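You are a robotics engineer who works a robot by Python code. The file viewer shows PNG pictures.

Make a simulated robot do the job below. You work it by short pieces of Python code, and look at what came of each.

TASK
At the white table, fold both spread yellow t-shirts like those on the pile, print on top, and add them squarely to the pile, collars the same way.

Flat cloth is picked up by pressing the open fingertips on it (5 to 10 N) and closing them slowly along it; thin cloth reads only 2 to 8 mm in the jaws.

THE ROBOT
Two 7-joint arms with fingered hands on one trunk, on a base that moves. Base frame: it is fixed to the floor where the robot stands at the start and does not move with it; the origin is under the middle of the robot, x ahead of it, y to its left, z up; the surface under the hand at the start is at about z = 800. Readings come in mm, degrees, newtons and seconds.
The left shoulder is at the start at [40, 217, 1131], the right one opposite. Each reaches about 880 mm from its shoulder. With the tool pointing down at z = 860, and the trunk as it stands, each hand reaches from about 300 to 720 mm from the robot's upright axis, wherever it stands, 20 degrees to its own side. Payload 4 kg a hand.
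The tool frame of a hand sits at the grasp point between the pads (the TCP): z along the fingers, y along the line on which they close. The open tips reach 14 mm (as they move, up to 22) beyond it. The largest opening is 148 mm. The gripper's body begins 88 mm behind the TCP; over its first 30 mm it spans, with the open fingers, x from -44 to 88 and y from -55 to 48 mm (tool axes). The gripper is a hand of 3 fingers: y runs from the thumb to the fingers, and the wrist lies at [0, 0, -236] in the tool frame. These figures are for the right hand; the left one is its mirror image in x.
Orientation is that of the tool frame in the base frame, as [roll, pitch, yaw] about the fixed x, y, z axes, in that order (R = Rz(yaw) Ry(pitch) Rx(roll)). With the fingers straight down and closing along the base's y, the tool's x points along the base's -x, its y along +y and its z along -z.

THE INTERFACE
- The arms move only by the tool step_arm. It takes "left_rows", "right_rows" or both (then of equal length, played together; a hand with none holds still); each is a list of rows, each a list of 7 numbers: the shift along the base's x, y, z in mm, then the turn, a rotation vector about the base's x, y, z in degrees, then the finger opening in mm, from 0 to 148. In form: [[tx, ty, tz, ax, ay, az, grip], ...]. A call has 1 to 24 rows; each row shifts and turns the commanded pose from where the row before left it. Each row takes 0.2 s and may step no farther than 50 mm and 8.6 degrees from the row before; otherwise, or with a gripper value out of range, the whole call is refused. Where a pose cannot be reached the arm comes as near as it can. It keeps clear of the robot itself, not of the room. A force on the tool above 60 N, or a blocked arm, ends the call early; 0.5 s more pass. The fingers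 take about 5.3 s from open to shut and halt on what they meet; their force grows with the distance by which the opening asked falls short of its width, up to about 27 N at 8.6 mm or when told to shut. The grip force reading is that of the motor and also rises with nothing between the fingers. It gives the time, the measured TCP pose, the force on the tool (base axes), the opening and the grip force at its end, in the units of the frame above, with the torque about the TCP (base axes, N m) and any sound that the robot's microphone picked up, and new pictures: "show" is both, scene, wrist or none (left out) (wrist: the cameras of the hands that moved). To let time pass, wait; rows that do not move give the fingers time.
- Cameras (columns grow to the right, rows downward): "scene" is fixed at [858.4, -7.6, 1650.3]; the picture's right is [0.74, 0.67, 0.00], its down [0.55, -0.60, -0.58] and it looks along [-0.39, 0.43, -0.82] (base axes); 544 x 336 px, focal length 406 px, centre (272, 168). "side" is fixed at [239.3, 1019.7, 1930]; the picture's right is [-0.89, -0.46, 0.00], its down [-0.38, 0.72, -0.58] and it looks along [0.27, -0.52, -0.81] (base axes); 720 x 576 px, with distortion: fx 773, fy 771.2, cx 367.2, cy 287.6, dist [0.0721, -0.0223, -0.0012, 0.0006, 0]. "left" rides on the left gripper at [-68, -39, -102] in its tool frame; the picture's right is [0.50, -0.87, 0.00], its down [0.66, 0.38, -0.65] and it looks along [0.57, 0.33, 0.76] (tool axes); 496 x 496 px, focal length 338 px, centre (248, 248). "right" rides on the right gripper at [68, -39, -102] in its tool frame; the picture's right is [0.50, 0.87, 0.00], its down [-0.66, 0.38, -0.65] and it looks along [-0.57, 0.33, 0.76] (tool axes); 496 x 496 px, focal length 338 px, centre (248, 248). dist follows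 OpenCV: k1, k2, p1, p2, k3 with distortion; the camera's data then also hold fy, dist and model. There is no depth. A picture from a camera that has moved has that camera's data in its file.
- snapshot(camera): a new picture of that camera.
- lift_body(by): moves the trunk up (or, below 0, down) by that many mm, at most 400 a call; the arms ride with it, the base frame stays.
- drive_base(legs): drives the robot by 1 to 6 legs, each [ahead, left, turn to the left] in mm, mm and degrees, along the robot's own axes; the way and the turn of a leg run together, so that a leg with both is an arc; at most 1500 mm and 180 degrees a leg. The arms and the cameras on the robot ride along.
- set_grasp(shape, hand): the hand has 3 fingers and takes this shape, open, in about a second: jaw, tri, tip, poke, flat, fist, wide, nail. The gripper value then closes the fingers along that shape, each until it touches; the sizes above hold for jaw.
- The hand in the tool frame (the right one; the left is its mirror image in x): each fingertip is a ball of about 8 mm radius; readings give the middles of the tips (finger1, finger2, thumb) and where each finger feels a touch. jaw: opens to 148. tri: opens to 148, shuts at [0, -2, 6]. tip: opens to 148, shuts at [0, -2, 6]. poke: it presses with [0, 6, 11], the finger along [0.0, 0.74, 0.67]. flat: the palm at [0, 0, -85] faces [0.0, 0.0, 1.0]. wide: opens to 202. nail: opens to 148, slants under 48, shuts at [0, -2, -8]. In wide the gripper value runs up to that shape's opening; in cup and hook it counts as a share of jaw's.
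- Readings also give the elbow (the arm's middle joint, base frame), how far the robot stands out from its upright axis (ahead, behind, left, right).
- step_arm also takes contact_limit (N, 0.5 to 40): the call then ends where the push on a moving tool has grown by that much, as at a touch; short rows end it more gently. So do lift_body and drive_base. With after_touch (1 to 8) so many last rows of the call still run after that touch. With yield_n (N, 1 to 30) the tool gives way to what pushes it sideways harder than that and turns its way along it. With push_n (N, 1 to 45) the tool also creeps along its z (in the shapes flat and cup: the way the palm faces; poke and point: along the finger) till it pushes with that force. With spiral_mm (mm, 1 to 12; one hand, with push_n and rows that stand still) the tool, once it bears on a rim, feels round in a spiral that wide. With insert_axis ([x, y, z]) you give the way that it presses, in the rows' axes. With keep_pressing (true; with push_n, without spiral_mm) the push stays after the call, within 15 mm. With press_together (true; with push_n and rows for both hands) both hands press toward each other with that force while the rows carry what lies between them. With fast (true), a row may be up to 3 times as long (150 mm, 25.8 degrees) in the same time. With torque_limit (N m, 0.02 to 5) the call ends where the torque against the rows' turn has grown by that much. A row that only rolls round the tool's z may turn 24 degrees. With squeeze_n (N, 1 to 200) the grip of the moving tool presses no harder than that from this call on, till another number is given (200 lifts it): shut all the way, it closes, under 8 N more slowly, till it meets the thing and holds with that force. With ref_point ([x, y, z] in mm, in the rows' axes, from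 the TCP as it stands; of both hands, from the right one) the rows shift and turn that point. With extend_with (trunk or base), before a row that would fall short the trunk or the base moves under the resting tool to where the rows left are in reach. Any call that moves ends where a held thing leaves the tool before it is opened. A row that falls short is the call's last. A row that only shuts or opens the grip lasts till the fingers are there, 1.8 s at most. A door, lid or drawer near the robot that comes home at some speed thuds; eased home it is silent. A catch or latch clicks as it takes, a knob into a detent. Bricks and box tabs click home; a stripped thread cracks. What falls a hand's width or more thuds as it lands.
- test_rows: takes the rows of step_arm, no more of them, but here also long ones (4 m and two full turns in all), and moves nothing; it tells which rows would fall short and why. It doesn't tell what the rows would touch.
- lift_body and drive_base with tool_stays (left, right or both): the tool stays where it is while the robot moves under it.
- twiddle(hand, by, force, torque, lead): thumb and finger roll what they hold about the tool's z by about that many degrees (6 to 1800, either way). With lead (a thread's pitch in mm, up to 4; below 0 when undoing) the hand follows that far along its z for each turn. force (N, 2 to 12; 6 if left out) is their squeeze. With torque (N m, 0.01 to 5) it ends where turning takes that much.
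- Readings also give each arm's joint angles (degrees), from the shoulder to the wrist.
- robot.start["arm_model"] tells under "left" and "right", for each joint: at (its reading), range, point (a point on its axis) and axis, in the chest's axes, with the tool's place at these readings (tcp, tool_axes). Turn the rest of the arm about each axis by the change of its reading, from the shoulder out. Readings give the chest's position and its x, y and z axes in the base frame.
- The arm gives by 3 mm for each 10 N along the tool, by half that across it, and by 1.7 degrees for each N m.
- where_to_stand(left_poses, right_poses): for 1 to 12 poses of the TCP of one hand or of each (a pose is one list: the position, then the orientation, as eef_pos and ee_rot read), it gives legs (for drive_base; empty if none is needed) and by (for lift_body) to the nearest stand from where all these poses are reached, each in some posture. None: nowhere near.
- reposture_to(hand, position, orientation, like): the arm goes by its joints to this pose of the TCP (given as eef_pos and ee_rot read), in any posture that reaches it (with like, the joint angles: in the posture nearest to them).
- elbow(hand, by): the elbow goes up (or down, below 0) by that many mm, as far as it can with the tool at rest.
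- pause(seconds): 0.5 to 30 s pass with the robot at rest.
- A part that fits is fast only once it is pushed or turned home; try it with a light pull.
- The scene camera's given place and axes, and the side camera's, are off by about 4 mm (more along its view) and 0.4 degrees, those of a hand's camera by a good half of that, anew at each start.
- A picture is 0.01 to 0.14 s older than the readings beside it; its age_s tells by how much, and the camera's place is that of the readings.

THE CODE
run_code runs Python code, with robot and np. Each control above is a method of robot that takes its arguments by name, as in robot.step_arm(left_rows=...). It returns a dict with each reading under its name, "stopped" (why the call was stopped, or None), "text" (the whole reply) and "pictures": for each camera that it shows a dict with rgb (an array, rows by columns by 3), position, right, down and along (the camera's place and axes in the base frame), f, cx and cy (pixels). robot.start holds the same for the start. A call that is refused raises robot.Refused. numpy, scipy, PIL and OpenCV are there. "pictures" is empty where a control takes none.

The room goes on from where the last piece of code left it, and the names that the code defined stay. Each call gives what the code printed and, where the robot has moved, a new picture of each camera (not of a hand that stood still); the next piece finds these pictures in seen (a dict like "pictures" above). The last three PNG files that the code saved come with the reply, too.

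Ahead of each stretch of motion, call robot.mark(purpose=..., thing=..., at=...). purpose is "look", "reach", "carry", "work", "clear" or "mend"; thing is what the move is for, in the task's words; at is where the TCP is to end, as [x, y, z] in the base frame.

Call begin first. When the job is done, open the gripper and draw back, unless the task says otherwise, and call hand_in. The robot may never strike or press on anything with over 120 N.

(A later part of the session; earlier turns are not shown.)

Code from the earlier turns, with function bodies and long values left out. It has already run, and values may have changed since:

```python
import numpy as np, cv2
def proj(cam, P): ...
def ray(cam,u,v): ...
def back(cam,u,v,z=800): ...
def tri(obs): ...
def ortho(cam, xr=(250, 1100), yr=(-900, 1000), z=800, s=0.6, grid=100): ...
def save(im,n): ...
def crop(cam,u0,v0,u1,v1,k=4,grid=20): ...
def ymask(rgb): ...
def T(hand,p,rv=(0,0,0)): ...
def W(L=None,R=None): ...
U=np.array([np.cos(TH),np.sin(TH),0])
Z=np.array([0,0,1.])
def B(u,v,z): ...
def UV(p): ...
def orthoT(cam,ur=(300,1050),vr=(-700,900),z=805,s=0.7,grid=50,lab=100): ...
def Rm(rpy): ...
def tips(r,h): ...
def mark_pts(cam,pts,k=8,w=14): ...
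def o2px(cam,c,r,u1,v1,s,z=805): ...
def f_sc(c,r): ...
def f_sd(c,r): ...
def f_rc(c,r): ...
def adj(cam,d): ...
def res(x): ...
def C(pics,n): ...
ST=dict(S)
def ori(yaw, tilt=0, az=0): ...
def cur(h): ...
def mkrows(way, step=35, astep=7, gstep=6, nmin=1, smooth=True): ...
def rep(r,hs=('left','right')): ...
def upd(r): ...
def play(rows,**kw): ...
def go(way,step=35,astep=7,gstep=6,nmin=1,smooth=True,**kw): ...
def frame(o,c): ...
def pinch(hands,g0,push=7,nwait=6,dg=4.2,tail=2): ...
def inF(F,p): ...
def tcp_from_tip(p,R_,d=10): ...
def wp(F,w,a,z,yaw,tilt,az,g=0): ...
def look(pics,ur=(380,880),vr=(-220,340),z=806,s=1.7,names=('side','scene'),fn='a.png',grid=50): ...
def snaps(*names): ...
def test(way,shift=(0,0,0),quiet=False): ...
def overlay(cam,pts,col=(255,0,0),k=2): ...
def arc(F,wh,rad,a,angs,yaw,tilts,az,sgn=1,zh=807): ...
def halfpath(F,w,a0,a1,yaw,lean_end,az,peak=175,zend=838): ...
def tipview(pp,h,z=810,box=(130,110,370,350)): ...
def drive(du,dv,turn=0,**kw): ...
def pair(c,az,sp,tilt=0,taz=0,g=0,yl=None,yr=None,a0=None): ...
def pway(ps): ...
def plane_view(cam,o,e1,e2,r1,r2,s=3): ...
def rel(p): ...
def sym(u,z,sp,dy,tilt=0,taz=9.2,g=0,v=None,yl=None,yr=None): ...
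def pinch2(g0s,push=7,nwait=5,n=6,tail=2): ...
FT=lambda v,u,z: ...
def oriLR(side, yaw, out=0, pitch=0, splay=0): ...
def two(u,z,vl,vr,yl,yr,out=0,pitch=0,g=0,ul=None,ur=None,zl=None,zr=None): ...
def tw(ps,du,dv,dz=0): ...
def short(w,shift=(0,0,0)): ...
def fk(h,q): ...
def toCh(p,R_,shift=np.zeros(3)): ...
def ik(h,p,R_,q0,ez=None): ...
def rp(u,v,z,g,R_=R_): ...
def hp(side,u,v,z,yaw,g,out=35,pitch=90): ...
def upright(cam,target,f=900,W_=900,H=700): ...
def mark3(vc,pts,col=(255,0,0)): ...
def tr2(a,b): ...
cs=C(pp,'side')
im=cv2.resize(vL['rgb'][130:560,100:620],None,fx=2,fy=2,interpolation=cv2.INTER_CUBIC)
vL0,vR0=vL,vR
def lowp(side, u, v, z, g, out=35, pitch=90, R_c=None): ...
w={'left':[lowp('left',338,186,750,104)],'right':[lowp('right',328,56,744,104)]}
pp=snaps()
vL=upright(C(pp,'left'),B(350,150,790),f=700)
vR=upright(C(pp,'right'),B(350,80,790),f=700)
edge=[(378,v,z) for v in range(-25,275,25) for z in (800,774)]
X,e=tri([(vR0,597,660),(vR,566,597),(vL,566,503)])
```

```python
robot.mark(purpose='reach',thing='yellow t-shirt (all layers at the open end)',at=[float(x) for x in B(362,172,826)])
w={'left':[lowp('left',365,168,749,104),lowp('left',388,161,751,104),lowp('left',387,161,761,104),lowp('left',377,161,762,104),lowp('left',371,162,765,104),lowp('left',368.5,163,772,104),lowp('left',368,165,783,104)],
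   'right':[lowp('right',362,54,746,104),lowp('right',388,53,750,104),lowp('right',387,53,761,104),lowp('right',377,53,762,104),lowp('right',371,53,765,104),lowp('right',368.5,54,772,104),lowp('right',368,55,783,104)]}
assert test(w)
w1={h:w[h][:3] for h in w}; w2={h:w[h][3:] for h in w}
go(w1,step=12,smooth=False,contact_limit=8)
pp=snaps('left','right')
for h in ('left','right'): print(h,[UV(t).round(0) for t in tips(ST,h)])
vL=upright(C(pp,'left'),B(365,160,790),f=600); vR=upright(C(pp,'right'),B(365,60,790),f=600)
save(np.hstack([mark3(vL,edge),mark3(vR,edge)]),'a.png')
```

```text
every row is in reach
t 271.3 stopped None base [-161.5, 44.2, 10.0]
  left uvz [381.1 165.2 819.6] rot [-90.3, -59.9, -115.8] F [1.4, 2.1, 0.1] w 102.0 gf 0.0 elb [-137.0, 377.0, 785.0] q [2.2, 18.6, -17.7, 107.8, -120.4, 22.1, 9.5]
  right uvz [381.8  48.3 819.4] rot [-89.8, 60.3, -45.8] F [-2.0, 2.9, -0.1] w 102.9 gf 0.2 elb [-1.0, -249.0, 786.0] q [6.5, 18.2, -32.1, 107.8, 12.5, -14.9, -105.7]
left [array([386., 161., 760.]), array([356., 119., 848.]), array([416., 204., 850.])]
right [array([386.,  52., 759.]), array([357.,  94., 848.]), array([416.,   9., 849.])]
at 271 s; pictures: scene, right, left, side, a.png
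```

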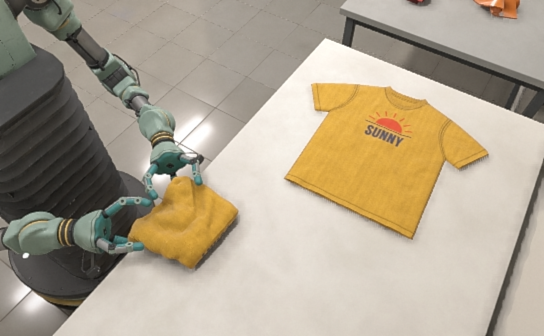

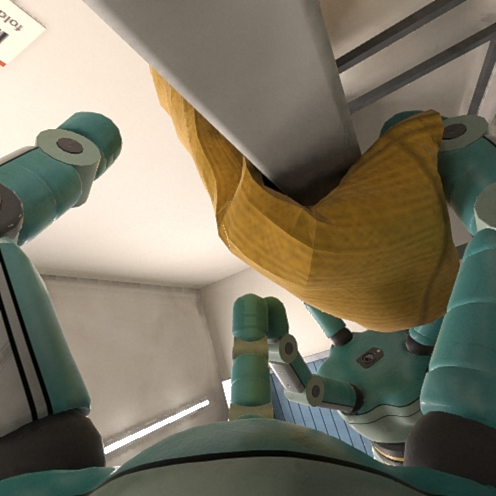

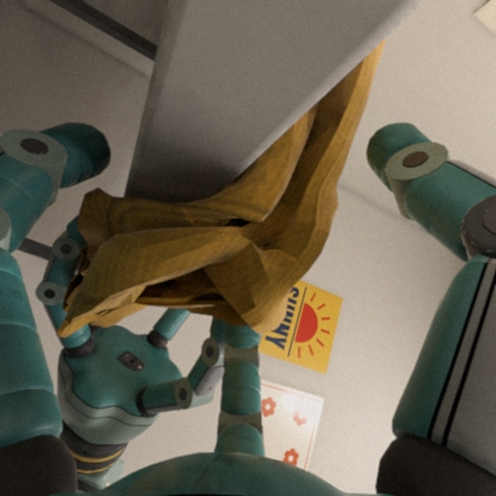

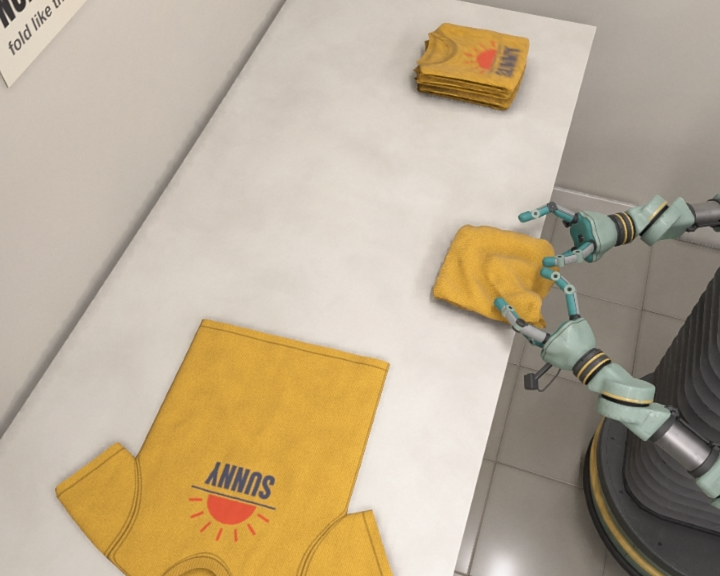

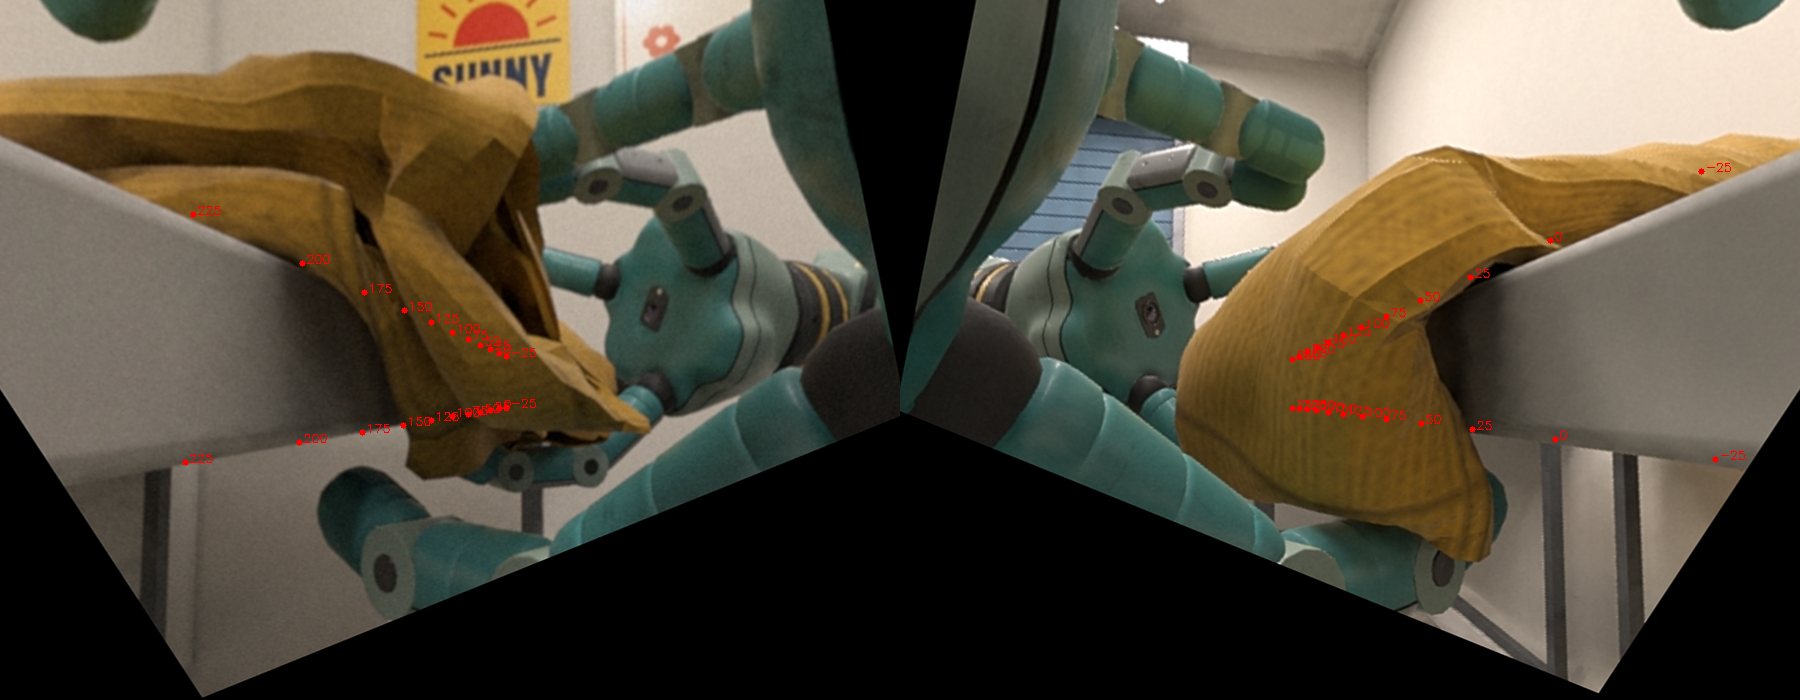

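```python
w2={'left':[lowp('left',379,160,764,104),lowp('left',373,160,767.5,104),lowp('left',370.5,161,774,104),lowp('left',370,164,787,92)],
    'right':[lowp('right',379,54,764,104),lowp('right',373,54,767.5,104),lowp('right',370.5,55,774,104),lowp('right',370,56,787,92)]}
go(w2,step=6,gstep=5,smooth=False,contact_limit=8)
pp=snaps('left','right')
for h in ('left','right'): print(h,[UV(t).round(0) for t in tips(ST,h)])
vL=upright(C(pp,'left'),B(360,160,800),f=600); vR=upright(C(pp,'right'),B(360,60,800),f=600)
save(np.hstack([vL['rgb'],vR['rgb']]),'a.png')
```

```text
STOPPED time_s: 273.5
left_eef_pos: [334.4, 222.3, 834.3]
left_ee_rot: [-90.1, -59.6, -115.6]
left_contact_force: [0.7, 2.2, -1.6]
left_wrist_torque: [-0.08, 0.12, -0.48]
left_width: 92.1
left_grasp_force: 0.2
left_shape: jaw
left_fingertips: [[-49.2, 28.6, 4.8], [46.1, 25.8, 6.2], [0.4, -53.9, 5.9]]
left_touch: [[-51.2, 27.1, 14.1], -, -]
left_joint angles: [-0.8, 16.8, -14.4, 113.5, -127.5, 26.7, 12.7]
left_elbow: [-153.0, 364.0, 780.0]
right_eef_pos: [351.6, 109.0, 827.0]
right_ee_rot: [-92.1, 60.4, -47.4]
right_contact_force: [-2.3, 1.8, -23.7]
right_wrist_torque: [-0.2, 0.29, -0.33]
right_width: 54.4
right_grasp_force: 25.4
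right_shape: jaw
right_fingertips: [[44.2, 24.9, 6.6], [-5.8, 2.7, -7.0], [-0.3, -17.4, -1.7]]
right_touch: [[46.6, 23.6, 16.3], -, -]
right_joint angles: [4.5, 18.6, -31.9, 113.0, 12.7, -19.8, -104.0]
right_elbow: [-13.0, -254.0, 784.0]
left joints allow a turn about the tool's z of: [240.0, -70.0]
right joints allow a turn about the tool's z of: [80.0, -220.0]
trunk travel left (down, up): [-303.0, 203.0]
robot x, y, heading: [-161.5, 44.2, 10.0]
stands out: [560.0, 280.0, 380.0, 390.0]
chest position: [-154.8, 44.0, 1131.7]
chest axes: [[0.9844, 0.1761, -0.0051], [-0.1761, 0.9844, 0.0], [0.005, 0.0009, 1.0]]
stopped in row 7 (left hand): the force on the tool changed by as much as was asked; the commanded pose now lies on the row's line, as far along as the tool got
t 273.5 stopped stopped in row 7 (left hand): the force on the tool changed by as much as was asked; the commanded pose now lies on the row's line, as far along as the tool got base [-161.5, 44.2, 10.0]
  left uvz [365.6 166.  834.3] rot [-90.1, -59.6, -115.6] F [0.7, 2.2, -1.6] w 92.1 gf 0.2 elb [-153.0, 364.0, 780.0] q [-0.8, 16.8, -14.4, 113.5, -127.5, 26.7, 12.7]
  right uvz [364.5  51.4 827. ] rot [-92.1, 60.4, -47.4] F [-2.3, 1.8, -23.7] w 54.4 gf 25.4 elb [-13.0, -254.0, 784.0] q [4.5, 18.6, -31.9, 113.0, 12.7, -19.8, -104.0]
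left [array([370., 163., 777.]), array([345., 125., 861.]), array([397., 201., 862.])]
right [array([369.,  55., 776.]), array([356.,  52., 831.]), array([372.,  38., 836.])]
at 274 s; pictures: scene, right, left, side, a.png
```

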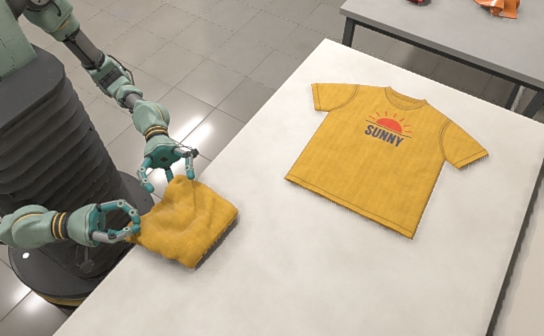

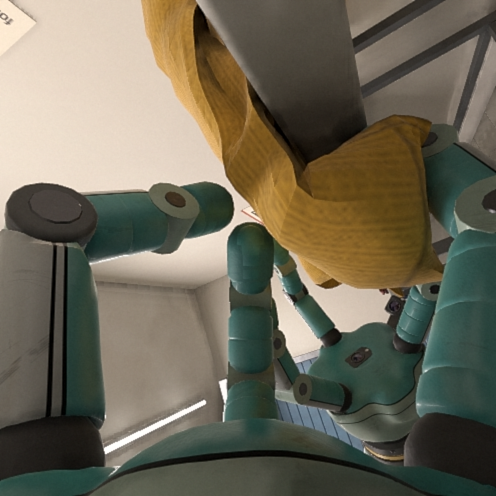

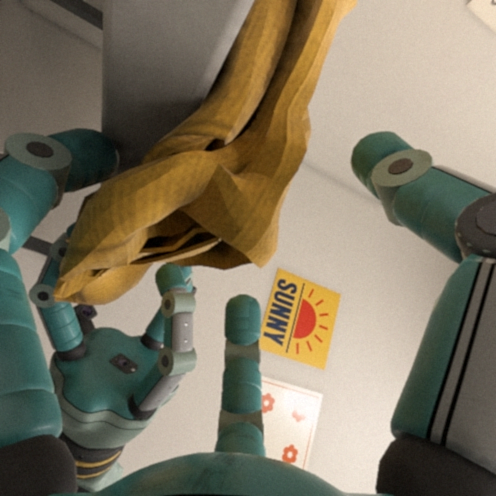

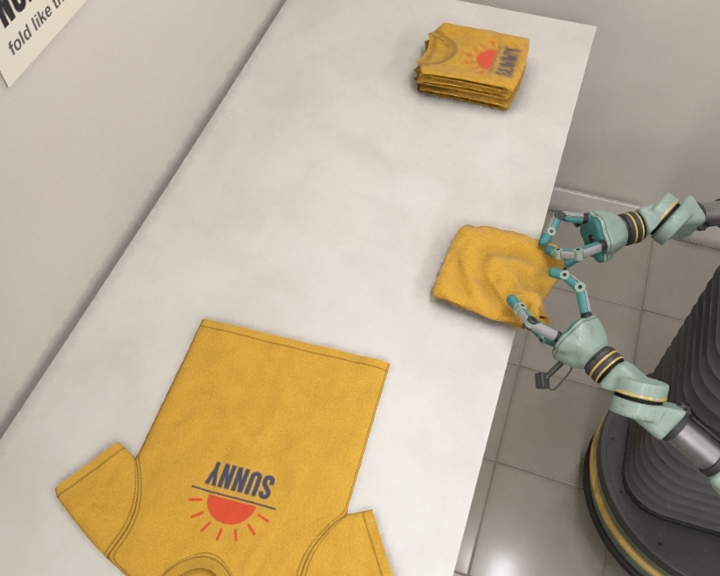

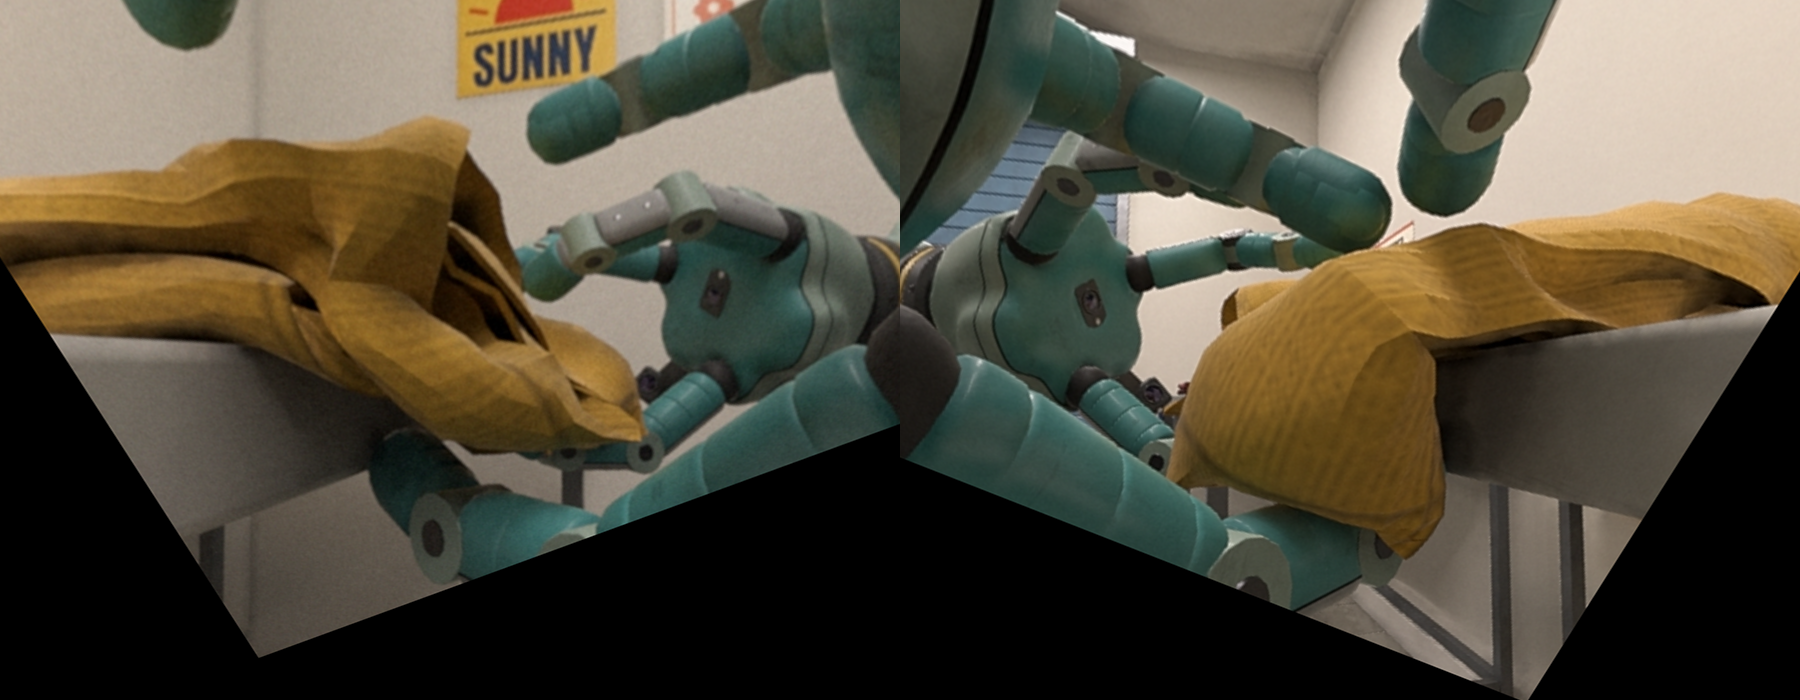

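```python
d=-4*U
r=play({'left_rows':[[*d,0,0,0,92],[0,0,0,0,0,0,92]],'right_rows':[[*(d-2*Z),0,0,0,92],[0,0,0,0,0,0,92]]}); rep(r)
pp=snaps('left','right')
for h in ('left','right'): print(h,[UV(t).round(0) for t in tips(ST,h)],ST[h+'_touch'])
vL=upright(C(pp,'left'),B(360,160,800),f=600); vR=upright(C(pp,'right'),B(360,60,800),f=600)
save(np.hstack([vL['rgb'],vR['rgb']]),'a.png')
```

```text
t 279.2 stopped None base [-161.5, 44.2, 10.0]
  left uvz [362.6 165.4 831.6] rot [-90.0, -59.6, -115.7] F [0.8, 2.6, 0.3] w 91.5 gf 0.1 elb [-154.0, 365.0, 781.0] q [-1.0, 17.0, -14.8, 113.0, -126.5, 25.8, 12.0]
  right uvz [362.5  51.1 829.2] rot [-90.2, 60.2, -45.7] F [-2.0, 2.4, 1.3] w 92.1 gf 0.1 elb [-14.0, -254.0, 784.0] q [4.3, 18.6, -31.9, 112.6, 12.0, -18.2, -104.3]
left [array([368., 163., 779.]), array([340., 124., 859.]), array([394., 200., 859.])] [[-51.2, 27.1, 14.1], None, None]
right [array([368.,  55., 775.]), array([340.,  93., 857.]), array([394.,  17., 856.])] [[46.6, 23.6, 16.3], None, None]
at 279 s; pictures: scene, right, left, side, a.png
```

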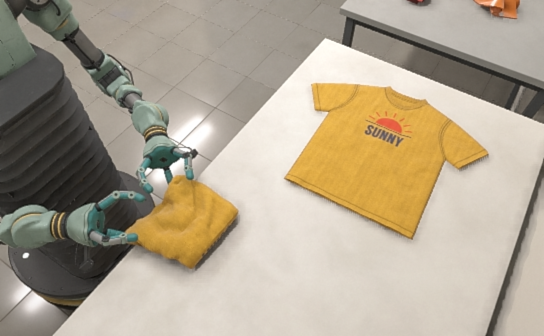

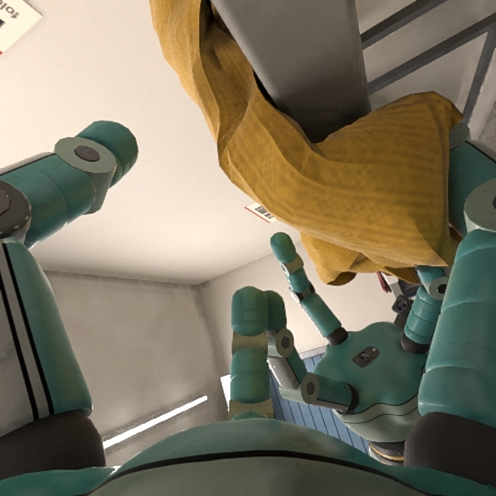

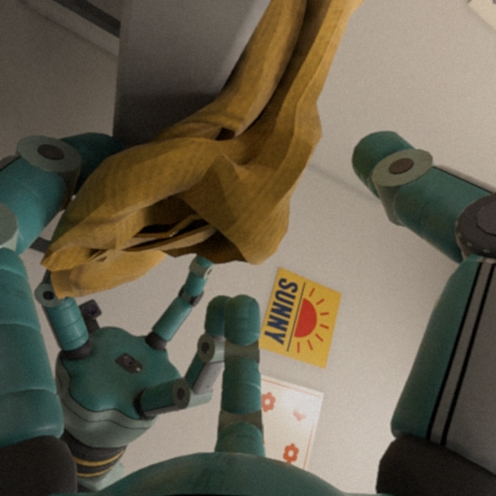

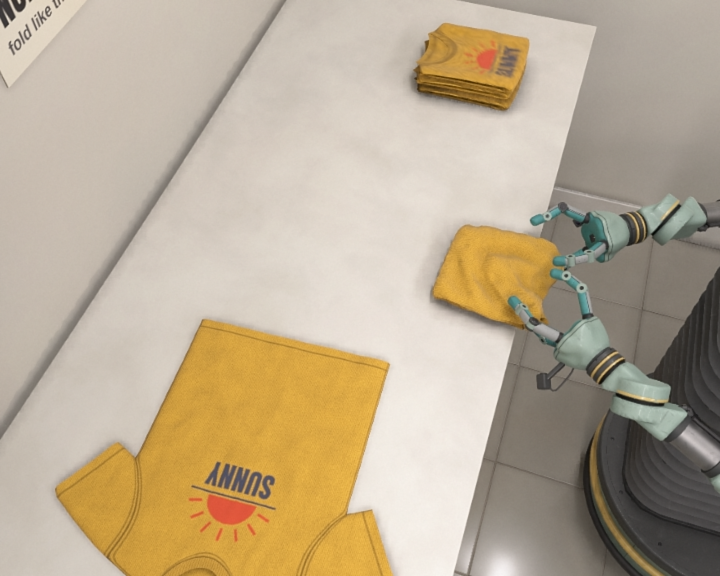

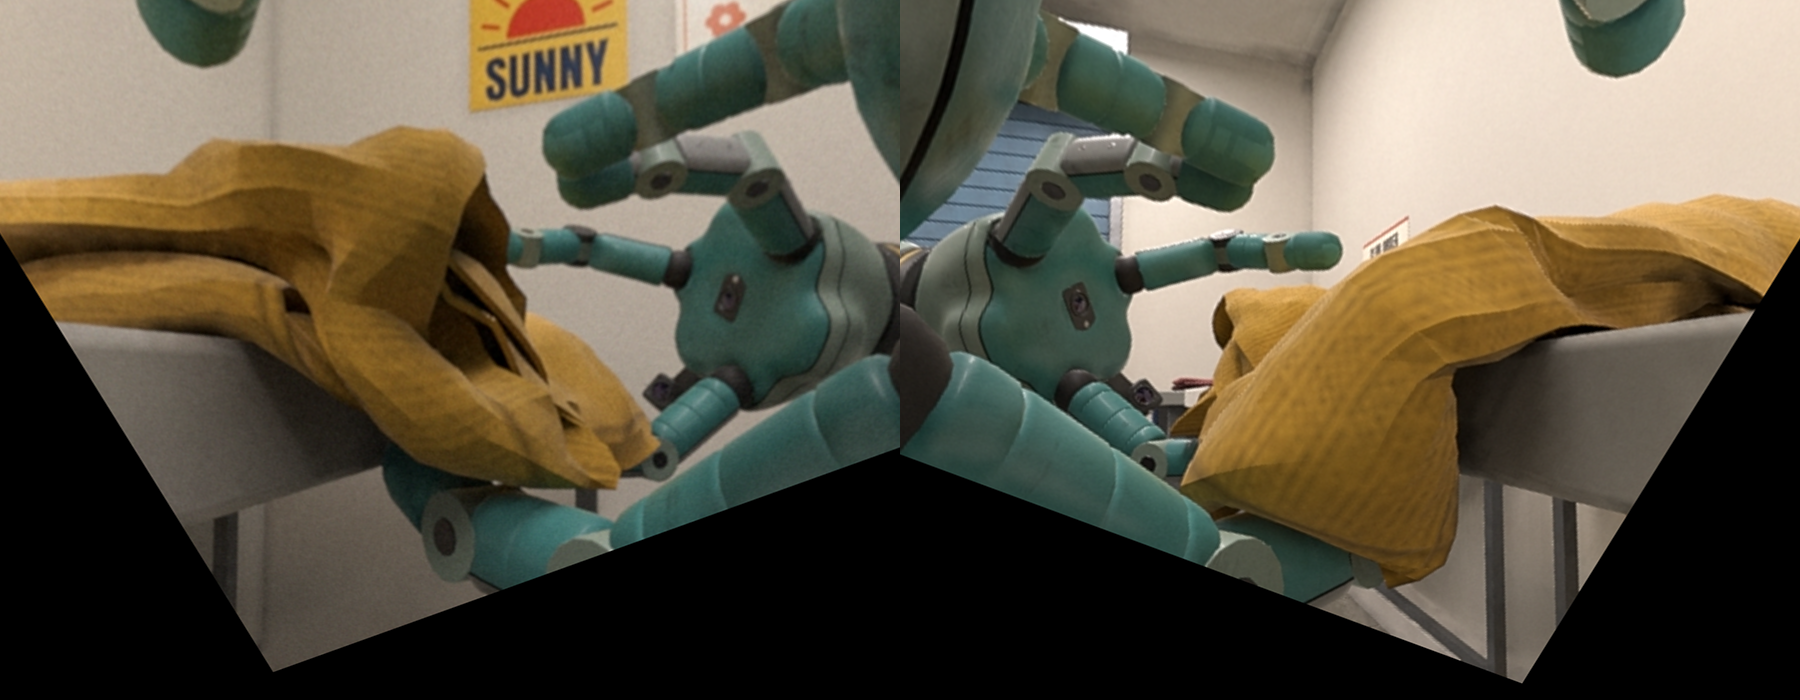

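```python
ST.pop('left_touch',None); ST.pop('right_touch',None)
w={'left':[lowp('left',366.5,165,790,86),lowp('left',366.5,169,808,66)],
   'right':[lowp('right',366.5,56,788,86),lowp('right',366.5,57,808,66)]}
go(w,step=8,gstep=5,smooth=False)
pp=snaps()
for h in ('left','right'): print(h,[UV(t).round(0) for t in tips(ST,h)],ST.get(h+'_touch'))
vL=upright(C(pp,'left'),B(360,160,815),f=600); vR=upright(C(pp,'right'),B(360,60,815),f=600)
save(np.hstack([vL['rgb'],vR['rgb']]),'a.png')
look(pp,ur=(250,650),vr=(-100,340),z=815,s=2.0,names=('side','scene'),fn='b.png')
```

```text
t 281.9 stopped None base [-161.4, 44.2, 10.0]
  left uvz [359.3 172.8 850.5] rot [-89.9, -59.5, -115.7] F [1.5, 2.4, 0.0] w 66.0 gf 0.0 elb [-155.0, 364.0, 780.0] q [-1.3, 16.7, -12.2, 116.6, -130.6, 30.3, 14.8]
  right uvz [359.1  53.3 852.3] rot [-90.3, 60.2, -46.3] F [-1.3, 3.0, -0.3] w 64.8 gf 0.0 elb [-13.1, -249.0, 783.0] q [4.6, 17.8, -31.2, 117.0, 12.8, -24.4, -102.2]
left [array([363., 169., 809.]), array([344., 141., 870.]), array([384., 199., 871.])] None
right [array([363.,  57., 812.]), array([344.,  85., 872.]), array([385.,  27., 873.])] None
at 282 s; pictures: scene, right, left, side, a.png, b.png
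```

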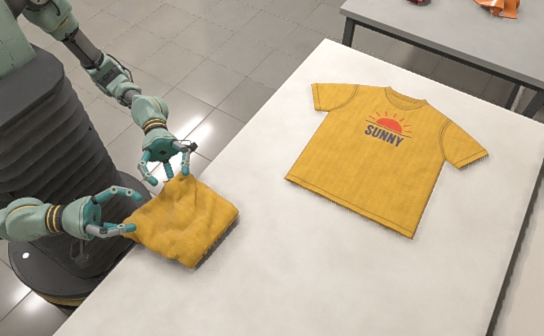

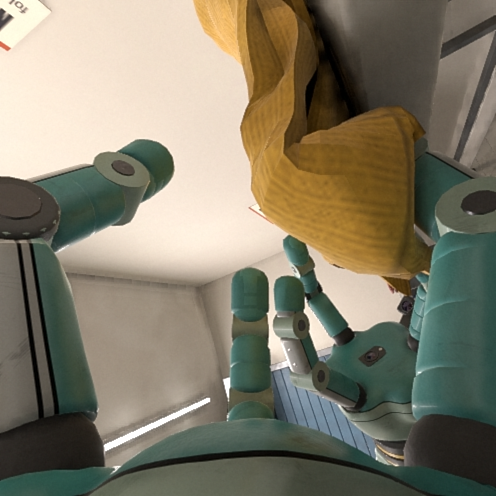

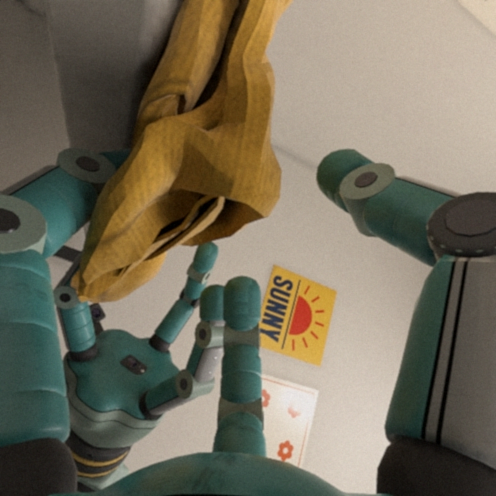

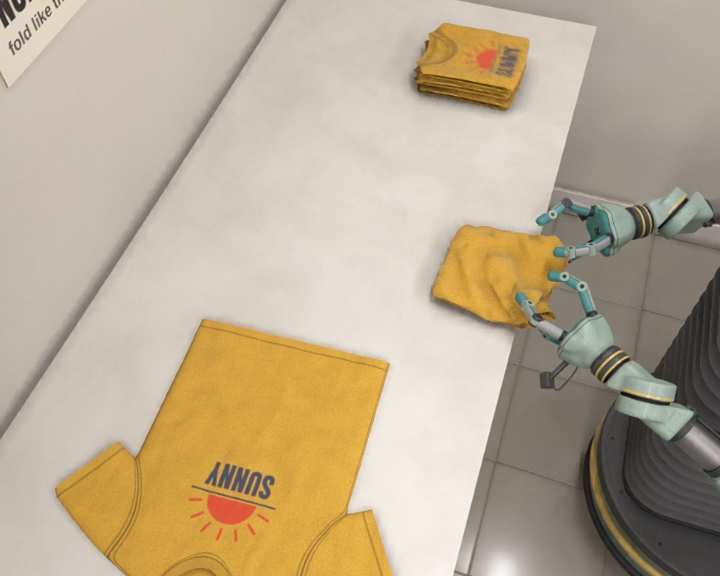

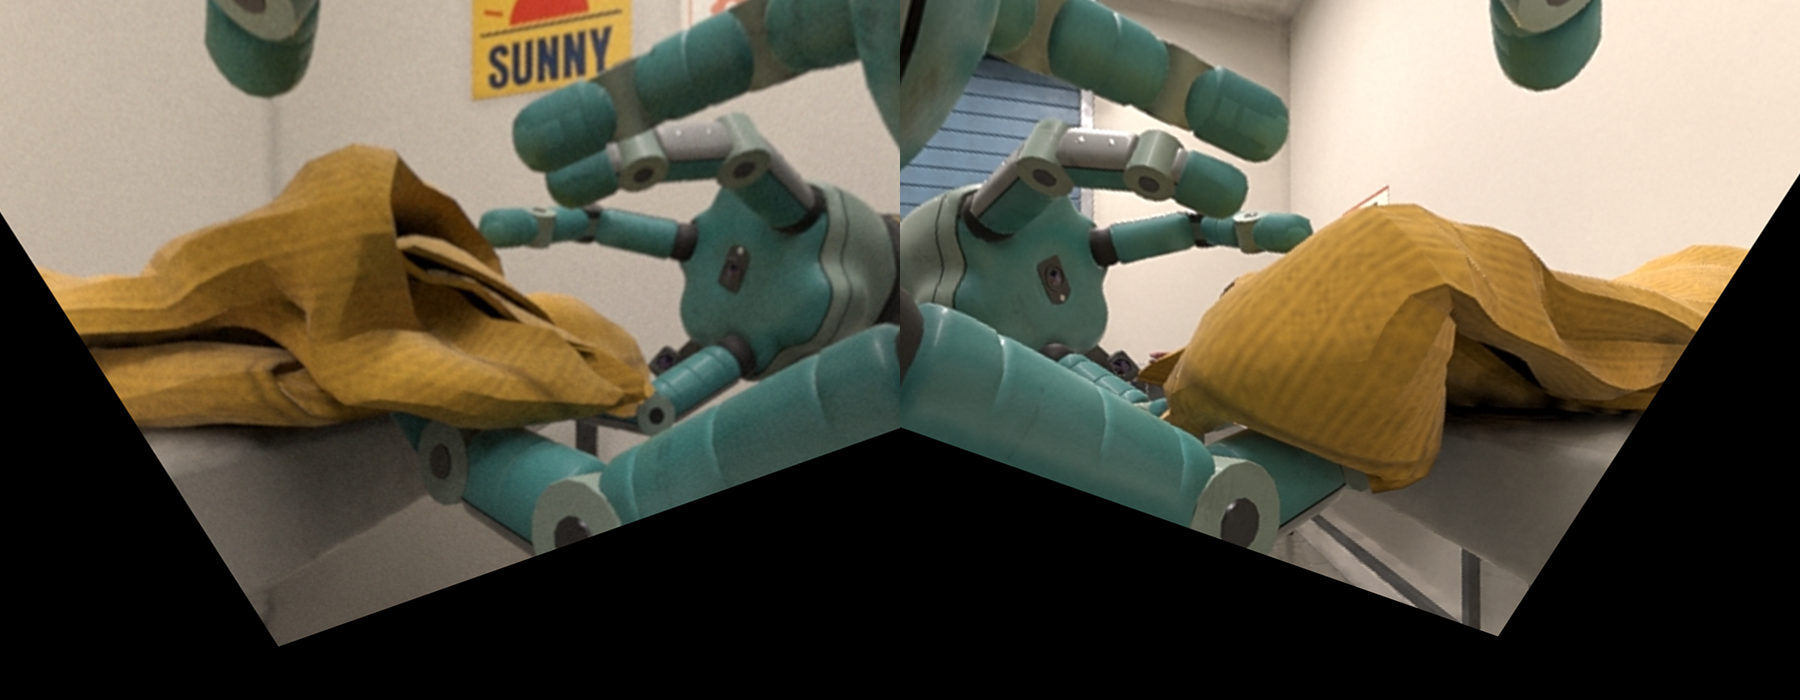

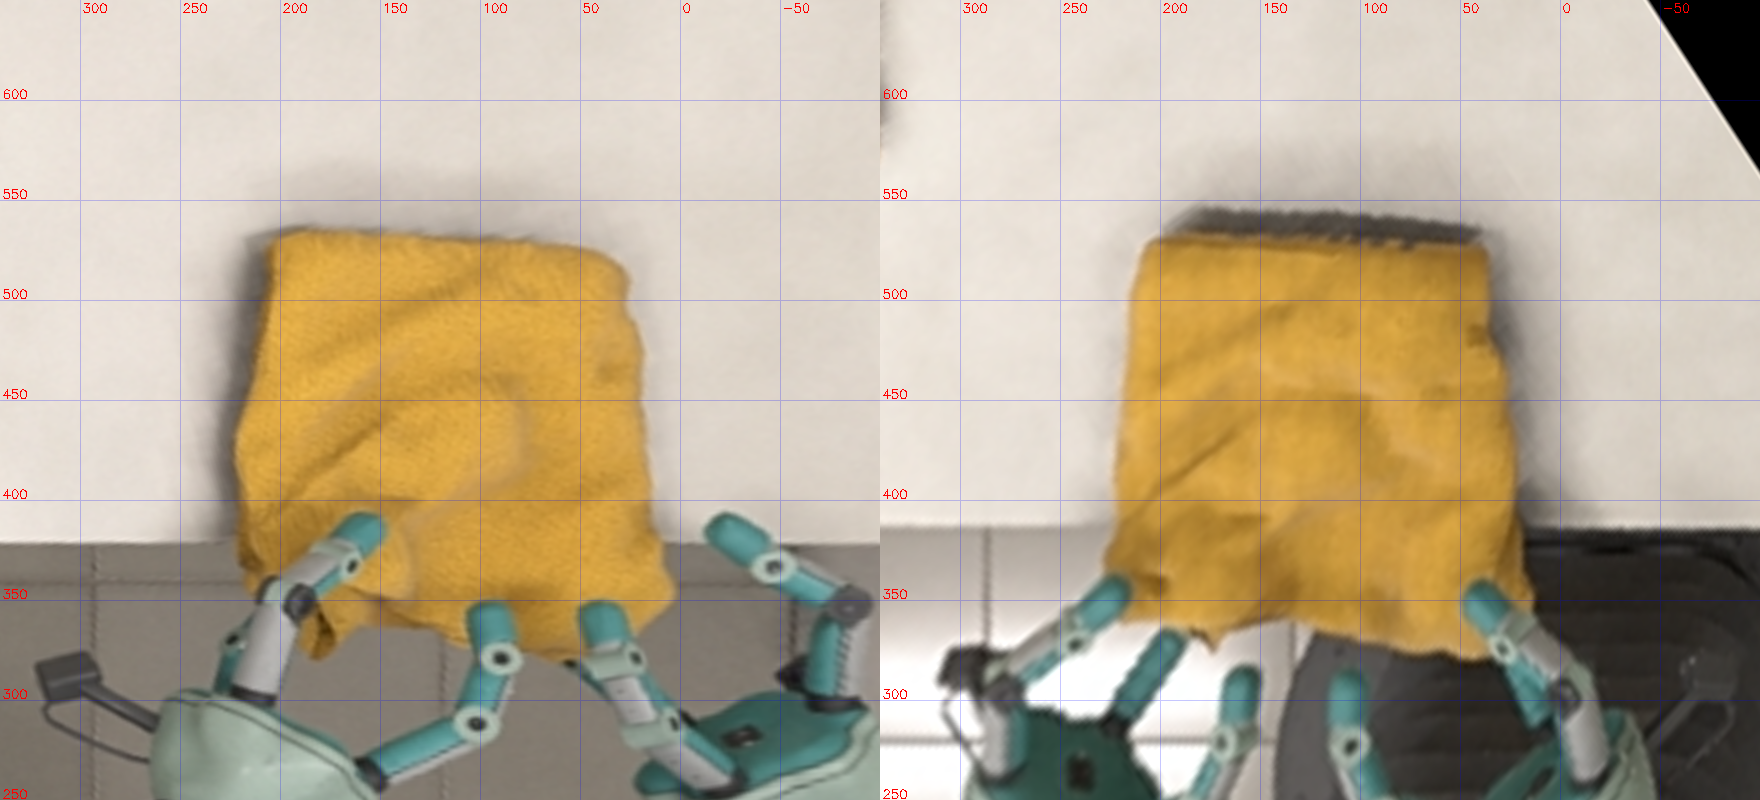

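```python
w={'left':[lowp('left',374,172,819,56),lowp('left',377,173,821,30),lowp('left',377,173,821,0,R_c=16),lowp('left',377,173,821.2,0,R_c=16)],
   'right':[lowp('right',374,59,820,56),lowp('right',377,60,821,30),lowp('right',377,60,821,0,R_c=16),lowp('right',377,60,821.2,0,R_c=16)]}
go(w,step=8,gstep=5,smooth=False)
r=play({h+'_rows':[[0,0,0,0,0,0,0]]*2 for h in ('left','right')}); rep(r)
pp=snaps()
for h in ('left','right'): print(h,[UV(t).round(0) for t in tips(ST,h)],r.get(h+'_touch'))
vL=upright(C(pp,'left'),B(370,170,830),f=700); vR=upright(C(pp,'right'),B(370,60,830),f=700)
save(np.hstack([vL['rgb'],vR['rgb']]),'a.png')
look(pp,ur=(250,650),vr=(-100,340),z=825,s=2.0,names=('side','scene'),fn='b.png')
```

```text
t 286.3 stopped None base [-161.5, 44.2, 10.0]
  left uvz [371.5 177.  837.5] rot [-89.8, -60.1, -116.2] F [1.1, 1.9, 0.5] w 13.8 gf 27.8 elb [-147.0, 375.0, 784.0] q [0.4, 18.4, -13.9, 112.2, -123.7, 26.7, 11.4]
  right uvz [371.   55.7 837.9] rot [-89.4, 60.2, -45.1] F [-1.9, 3.2, 1.1] w 15.5 gf 26.8 elb [-4.0, -248.0, 785.0] q [6.1, 18.0, -32.3, 112.3, 11.8, -19.4, -103.1]
t 286.7 stopped None base [-161.5, 44.2, 10.0]
  left uvz [371.1 177.2 837.8] rot [-89.8, -60.1, -116.2] F [0.9, 1.7, 0.3] w 13.8 gf 27.5 elb [-147.0, 375.0, 784.0] q [0.4, 18.4, -13.9, 112.3, -123.7, 26.7, 11.4]
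  right uvz [371.   55.7 837.7] rot [-89.5, 60.2, -45.1] F [-1.8, 2.8, 1.1] w 15.1 gf 26.7 elb [-4.0, -248.0, 785.0] q [6.1, 18.0, -32.3, 112.3, 11.8, -19.4, -103.1]
left [array([374., 174., 827.]), array([369., 168., 843.]), array([380., 182., 843.])] None
right [array([374.,  57., 829.]), array([370.,  62., 843.]), array([379.,  50., 842.])] None
at 287 s; pictures: scene, right, left, side, a.png, b.png
```

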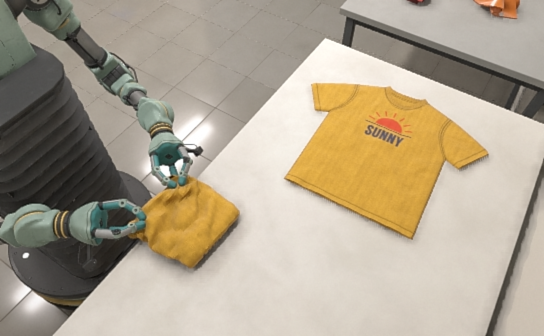

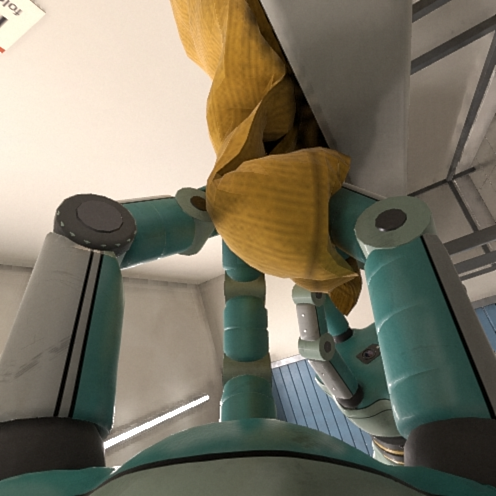

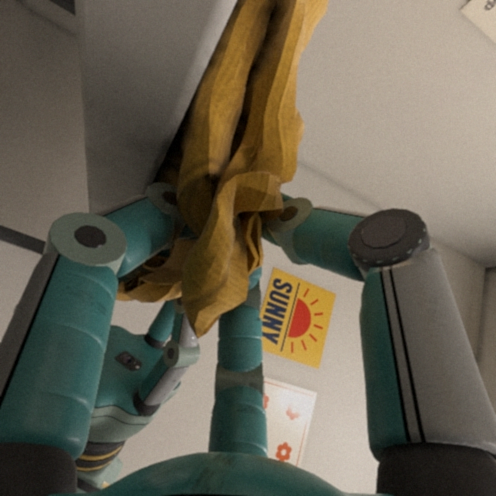

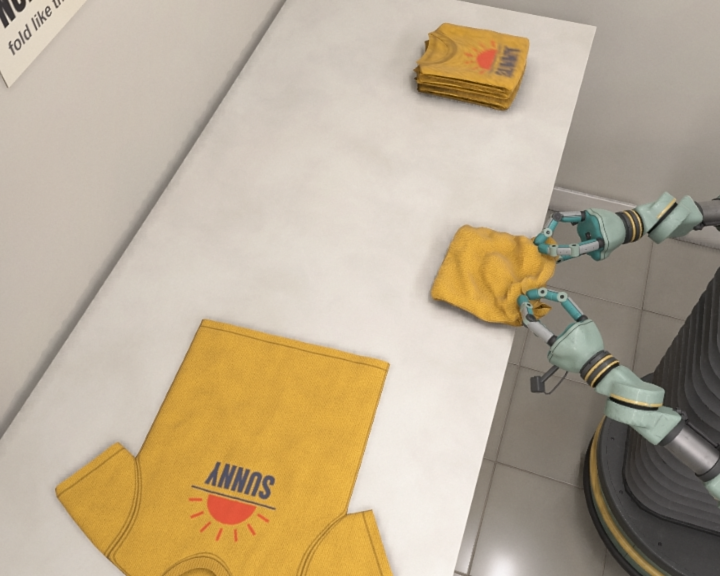

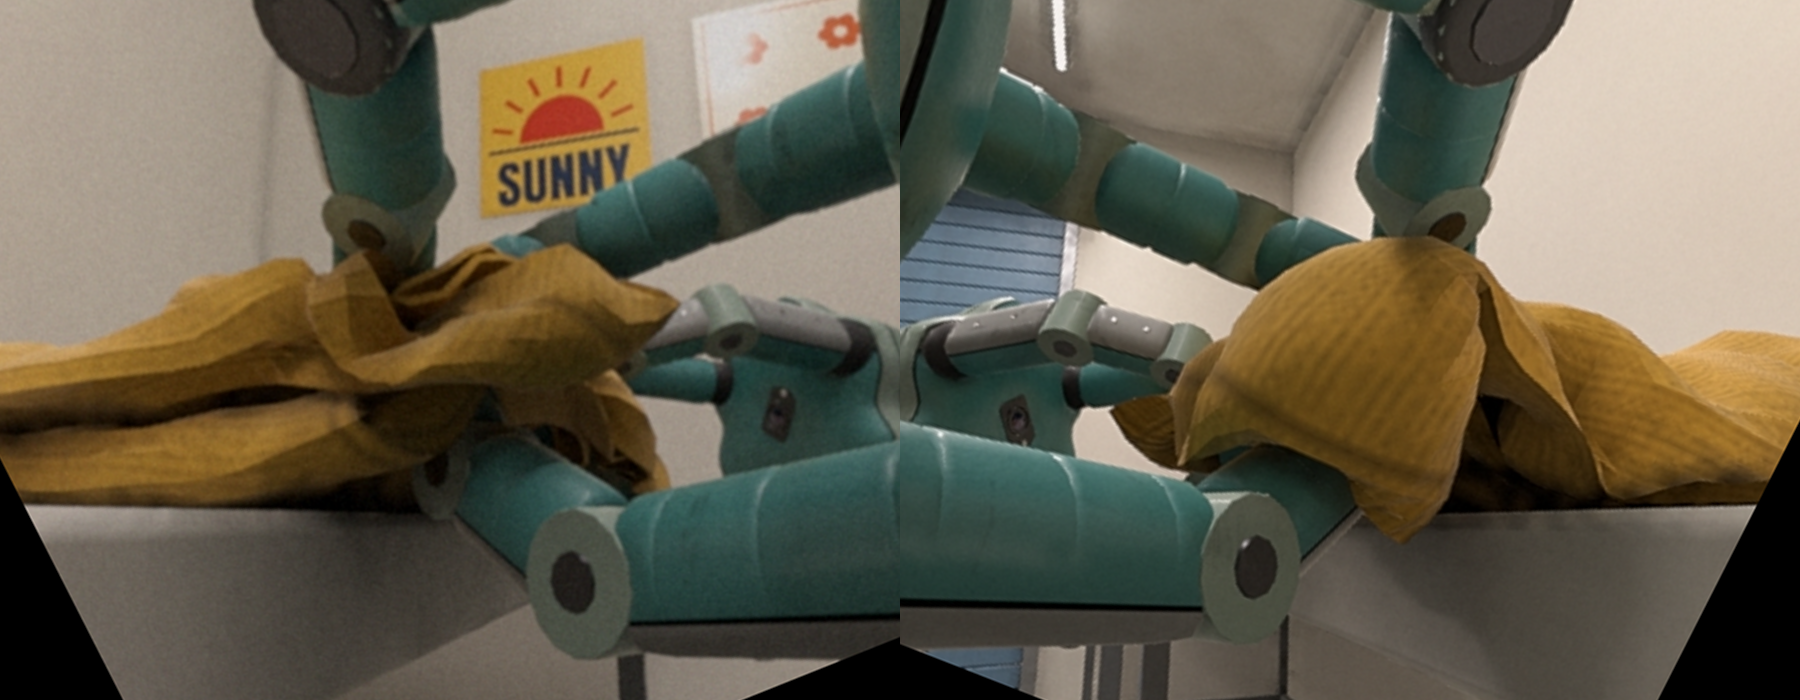

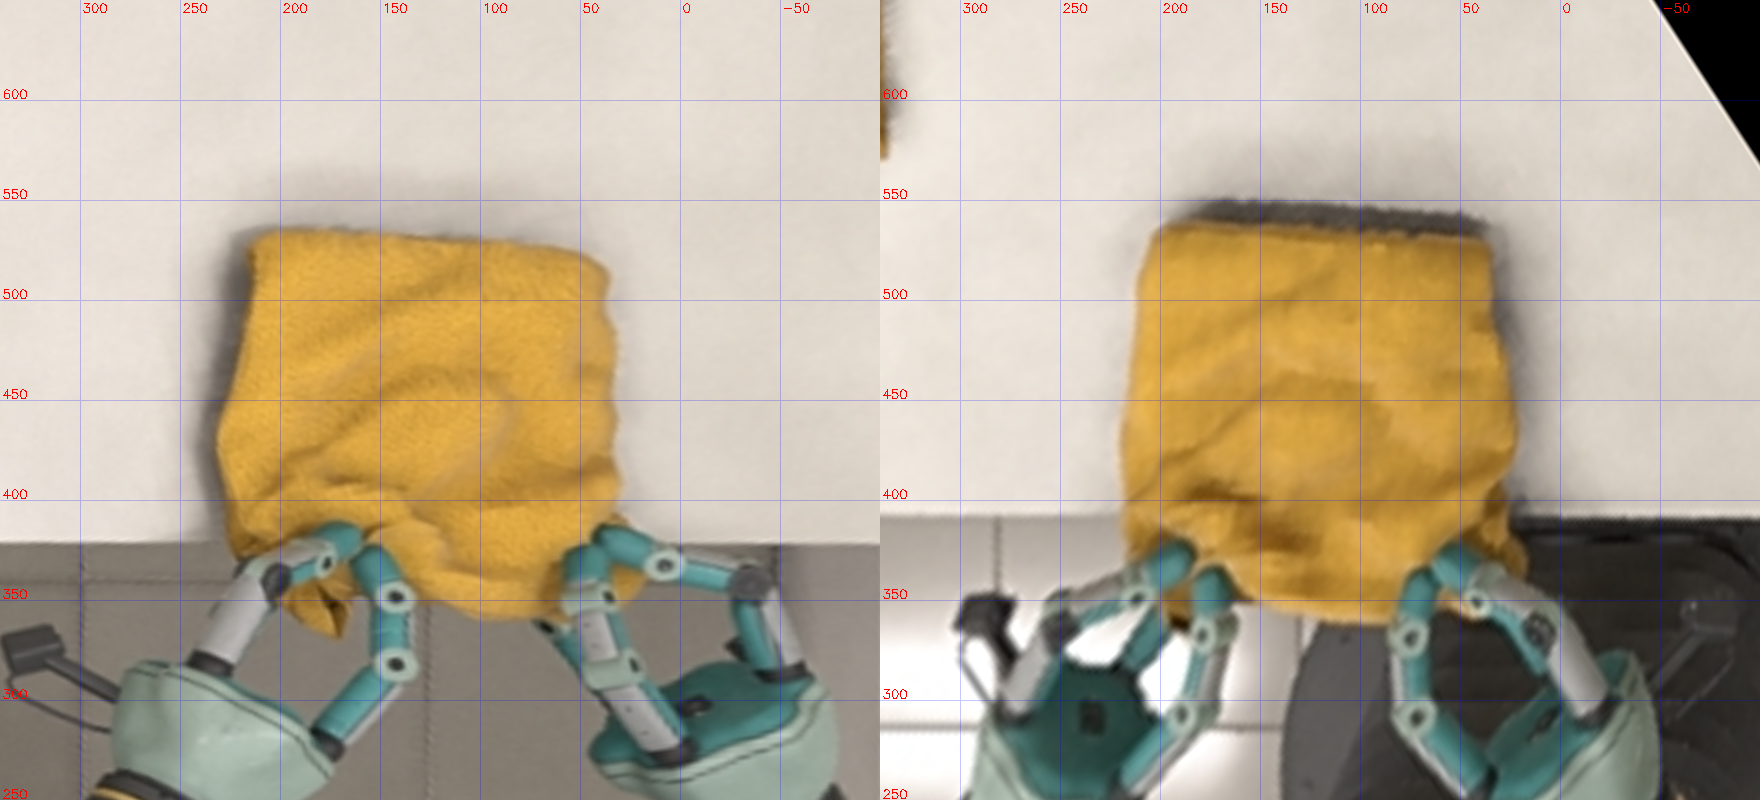

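```python
robot.mark(purpose='carry',thing='yellow t-shirt (folded)',at=[float(x) for x in B(470,178,1060)])
VL,VR=171.5,61.5
w=[two(381,860,VL,VR,159,39,35,86,0),two(390,892,VL,VR,159,39,35,76,0)]
up=[two(410,940,VL,VR,159,39,35,58,0),two(440,985,VL,VR,159,39,35,38,0),two(470,1025,VL,VR,159,39,35,18,0),two(485,1055,VL,VR,159,39,35,0,0)]
s=short(pway(w+up)); print(s); assert 'short' not in s
go(pway(w),step=15,astep=5)
pp=snaps()
vL=upright(C(pp,'left'),B(400,160,860),f=600); vR=upright(C(pp,'right'),B(400,70,860),f=600)
save(np.hstack([vL['rgb'],vR['rgb']]),'a.png')
```

```text
every row is in reach
t 288.1 stopped None base [-161.4, 44.2, 10.0]
  left uvz [382.3 177.1 893.9] rot [-118.2, -65.2, -90.6] F [0.9, 2.0, -0.2] w 13.8 gf 27.3 elb [-91.0, 366.0, 788.0] q [9.0, 14.8, -8.2, 124.3, -155.0, 62.4, 34.4]
  right uvz [381.9  56.4 893.9] rot [-119.2, 65.5, -72.3] F [-1.2, 2.4, 0.0] w 15.1 gf 27.2 elb [49.0, -230.0, 798.0] q [15.2, 16.5, -29.7, 124.6, 30.9, -57.5, -86.7]
at 288 s; pictures: scene, right, left, side, a.png
```

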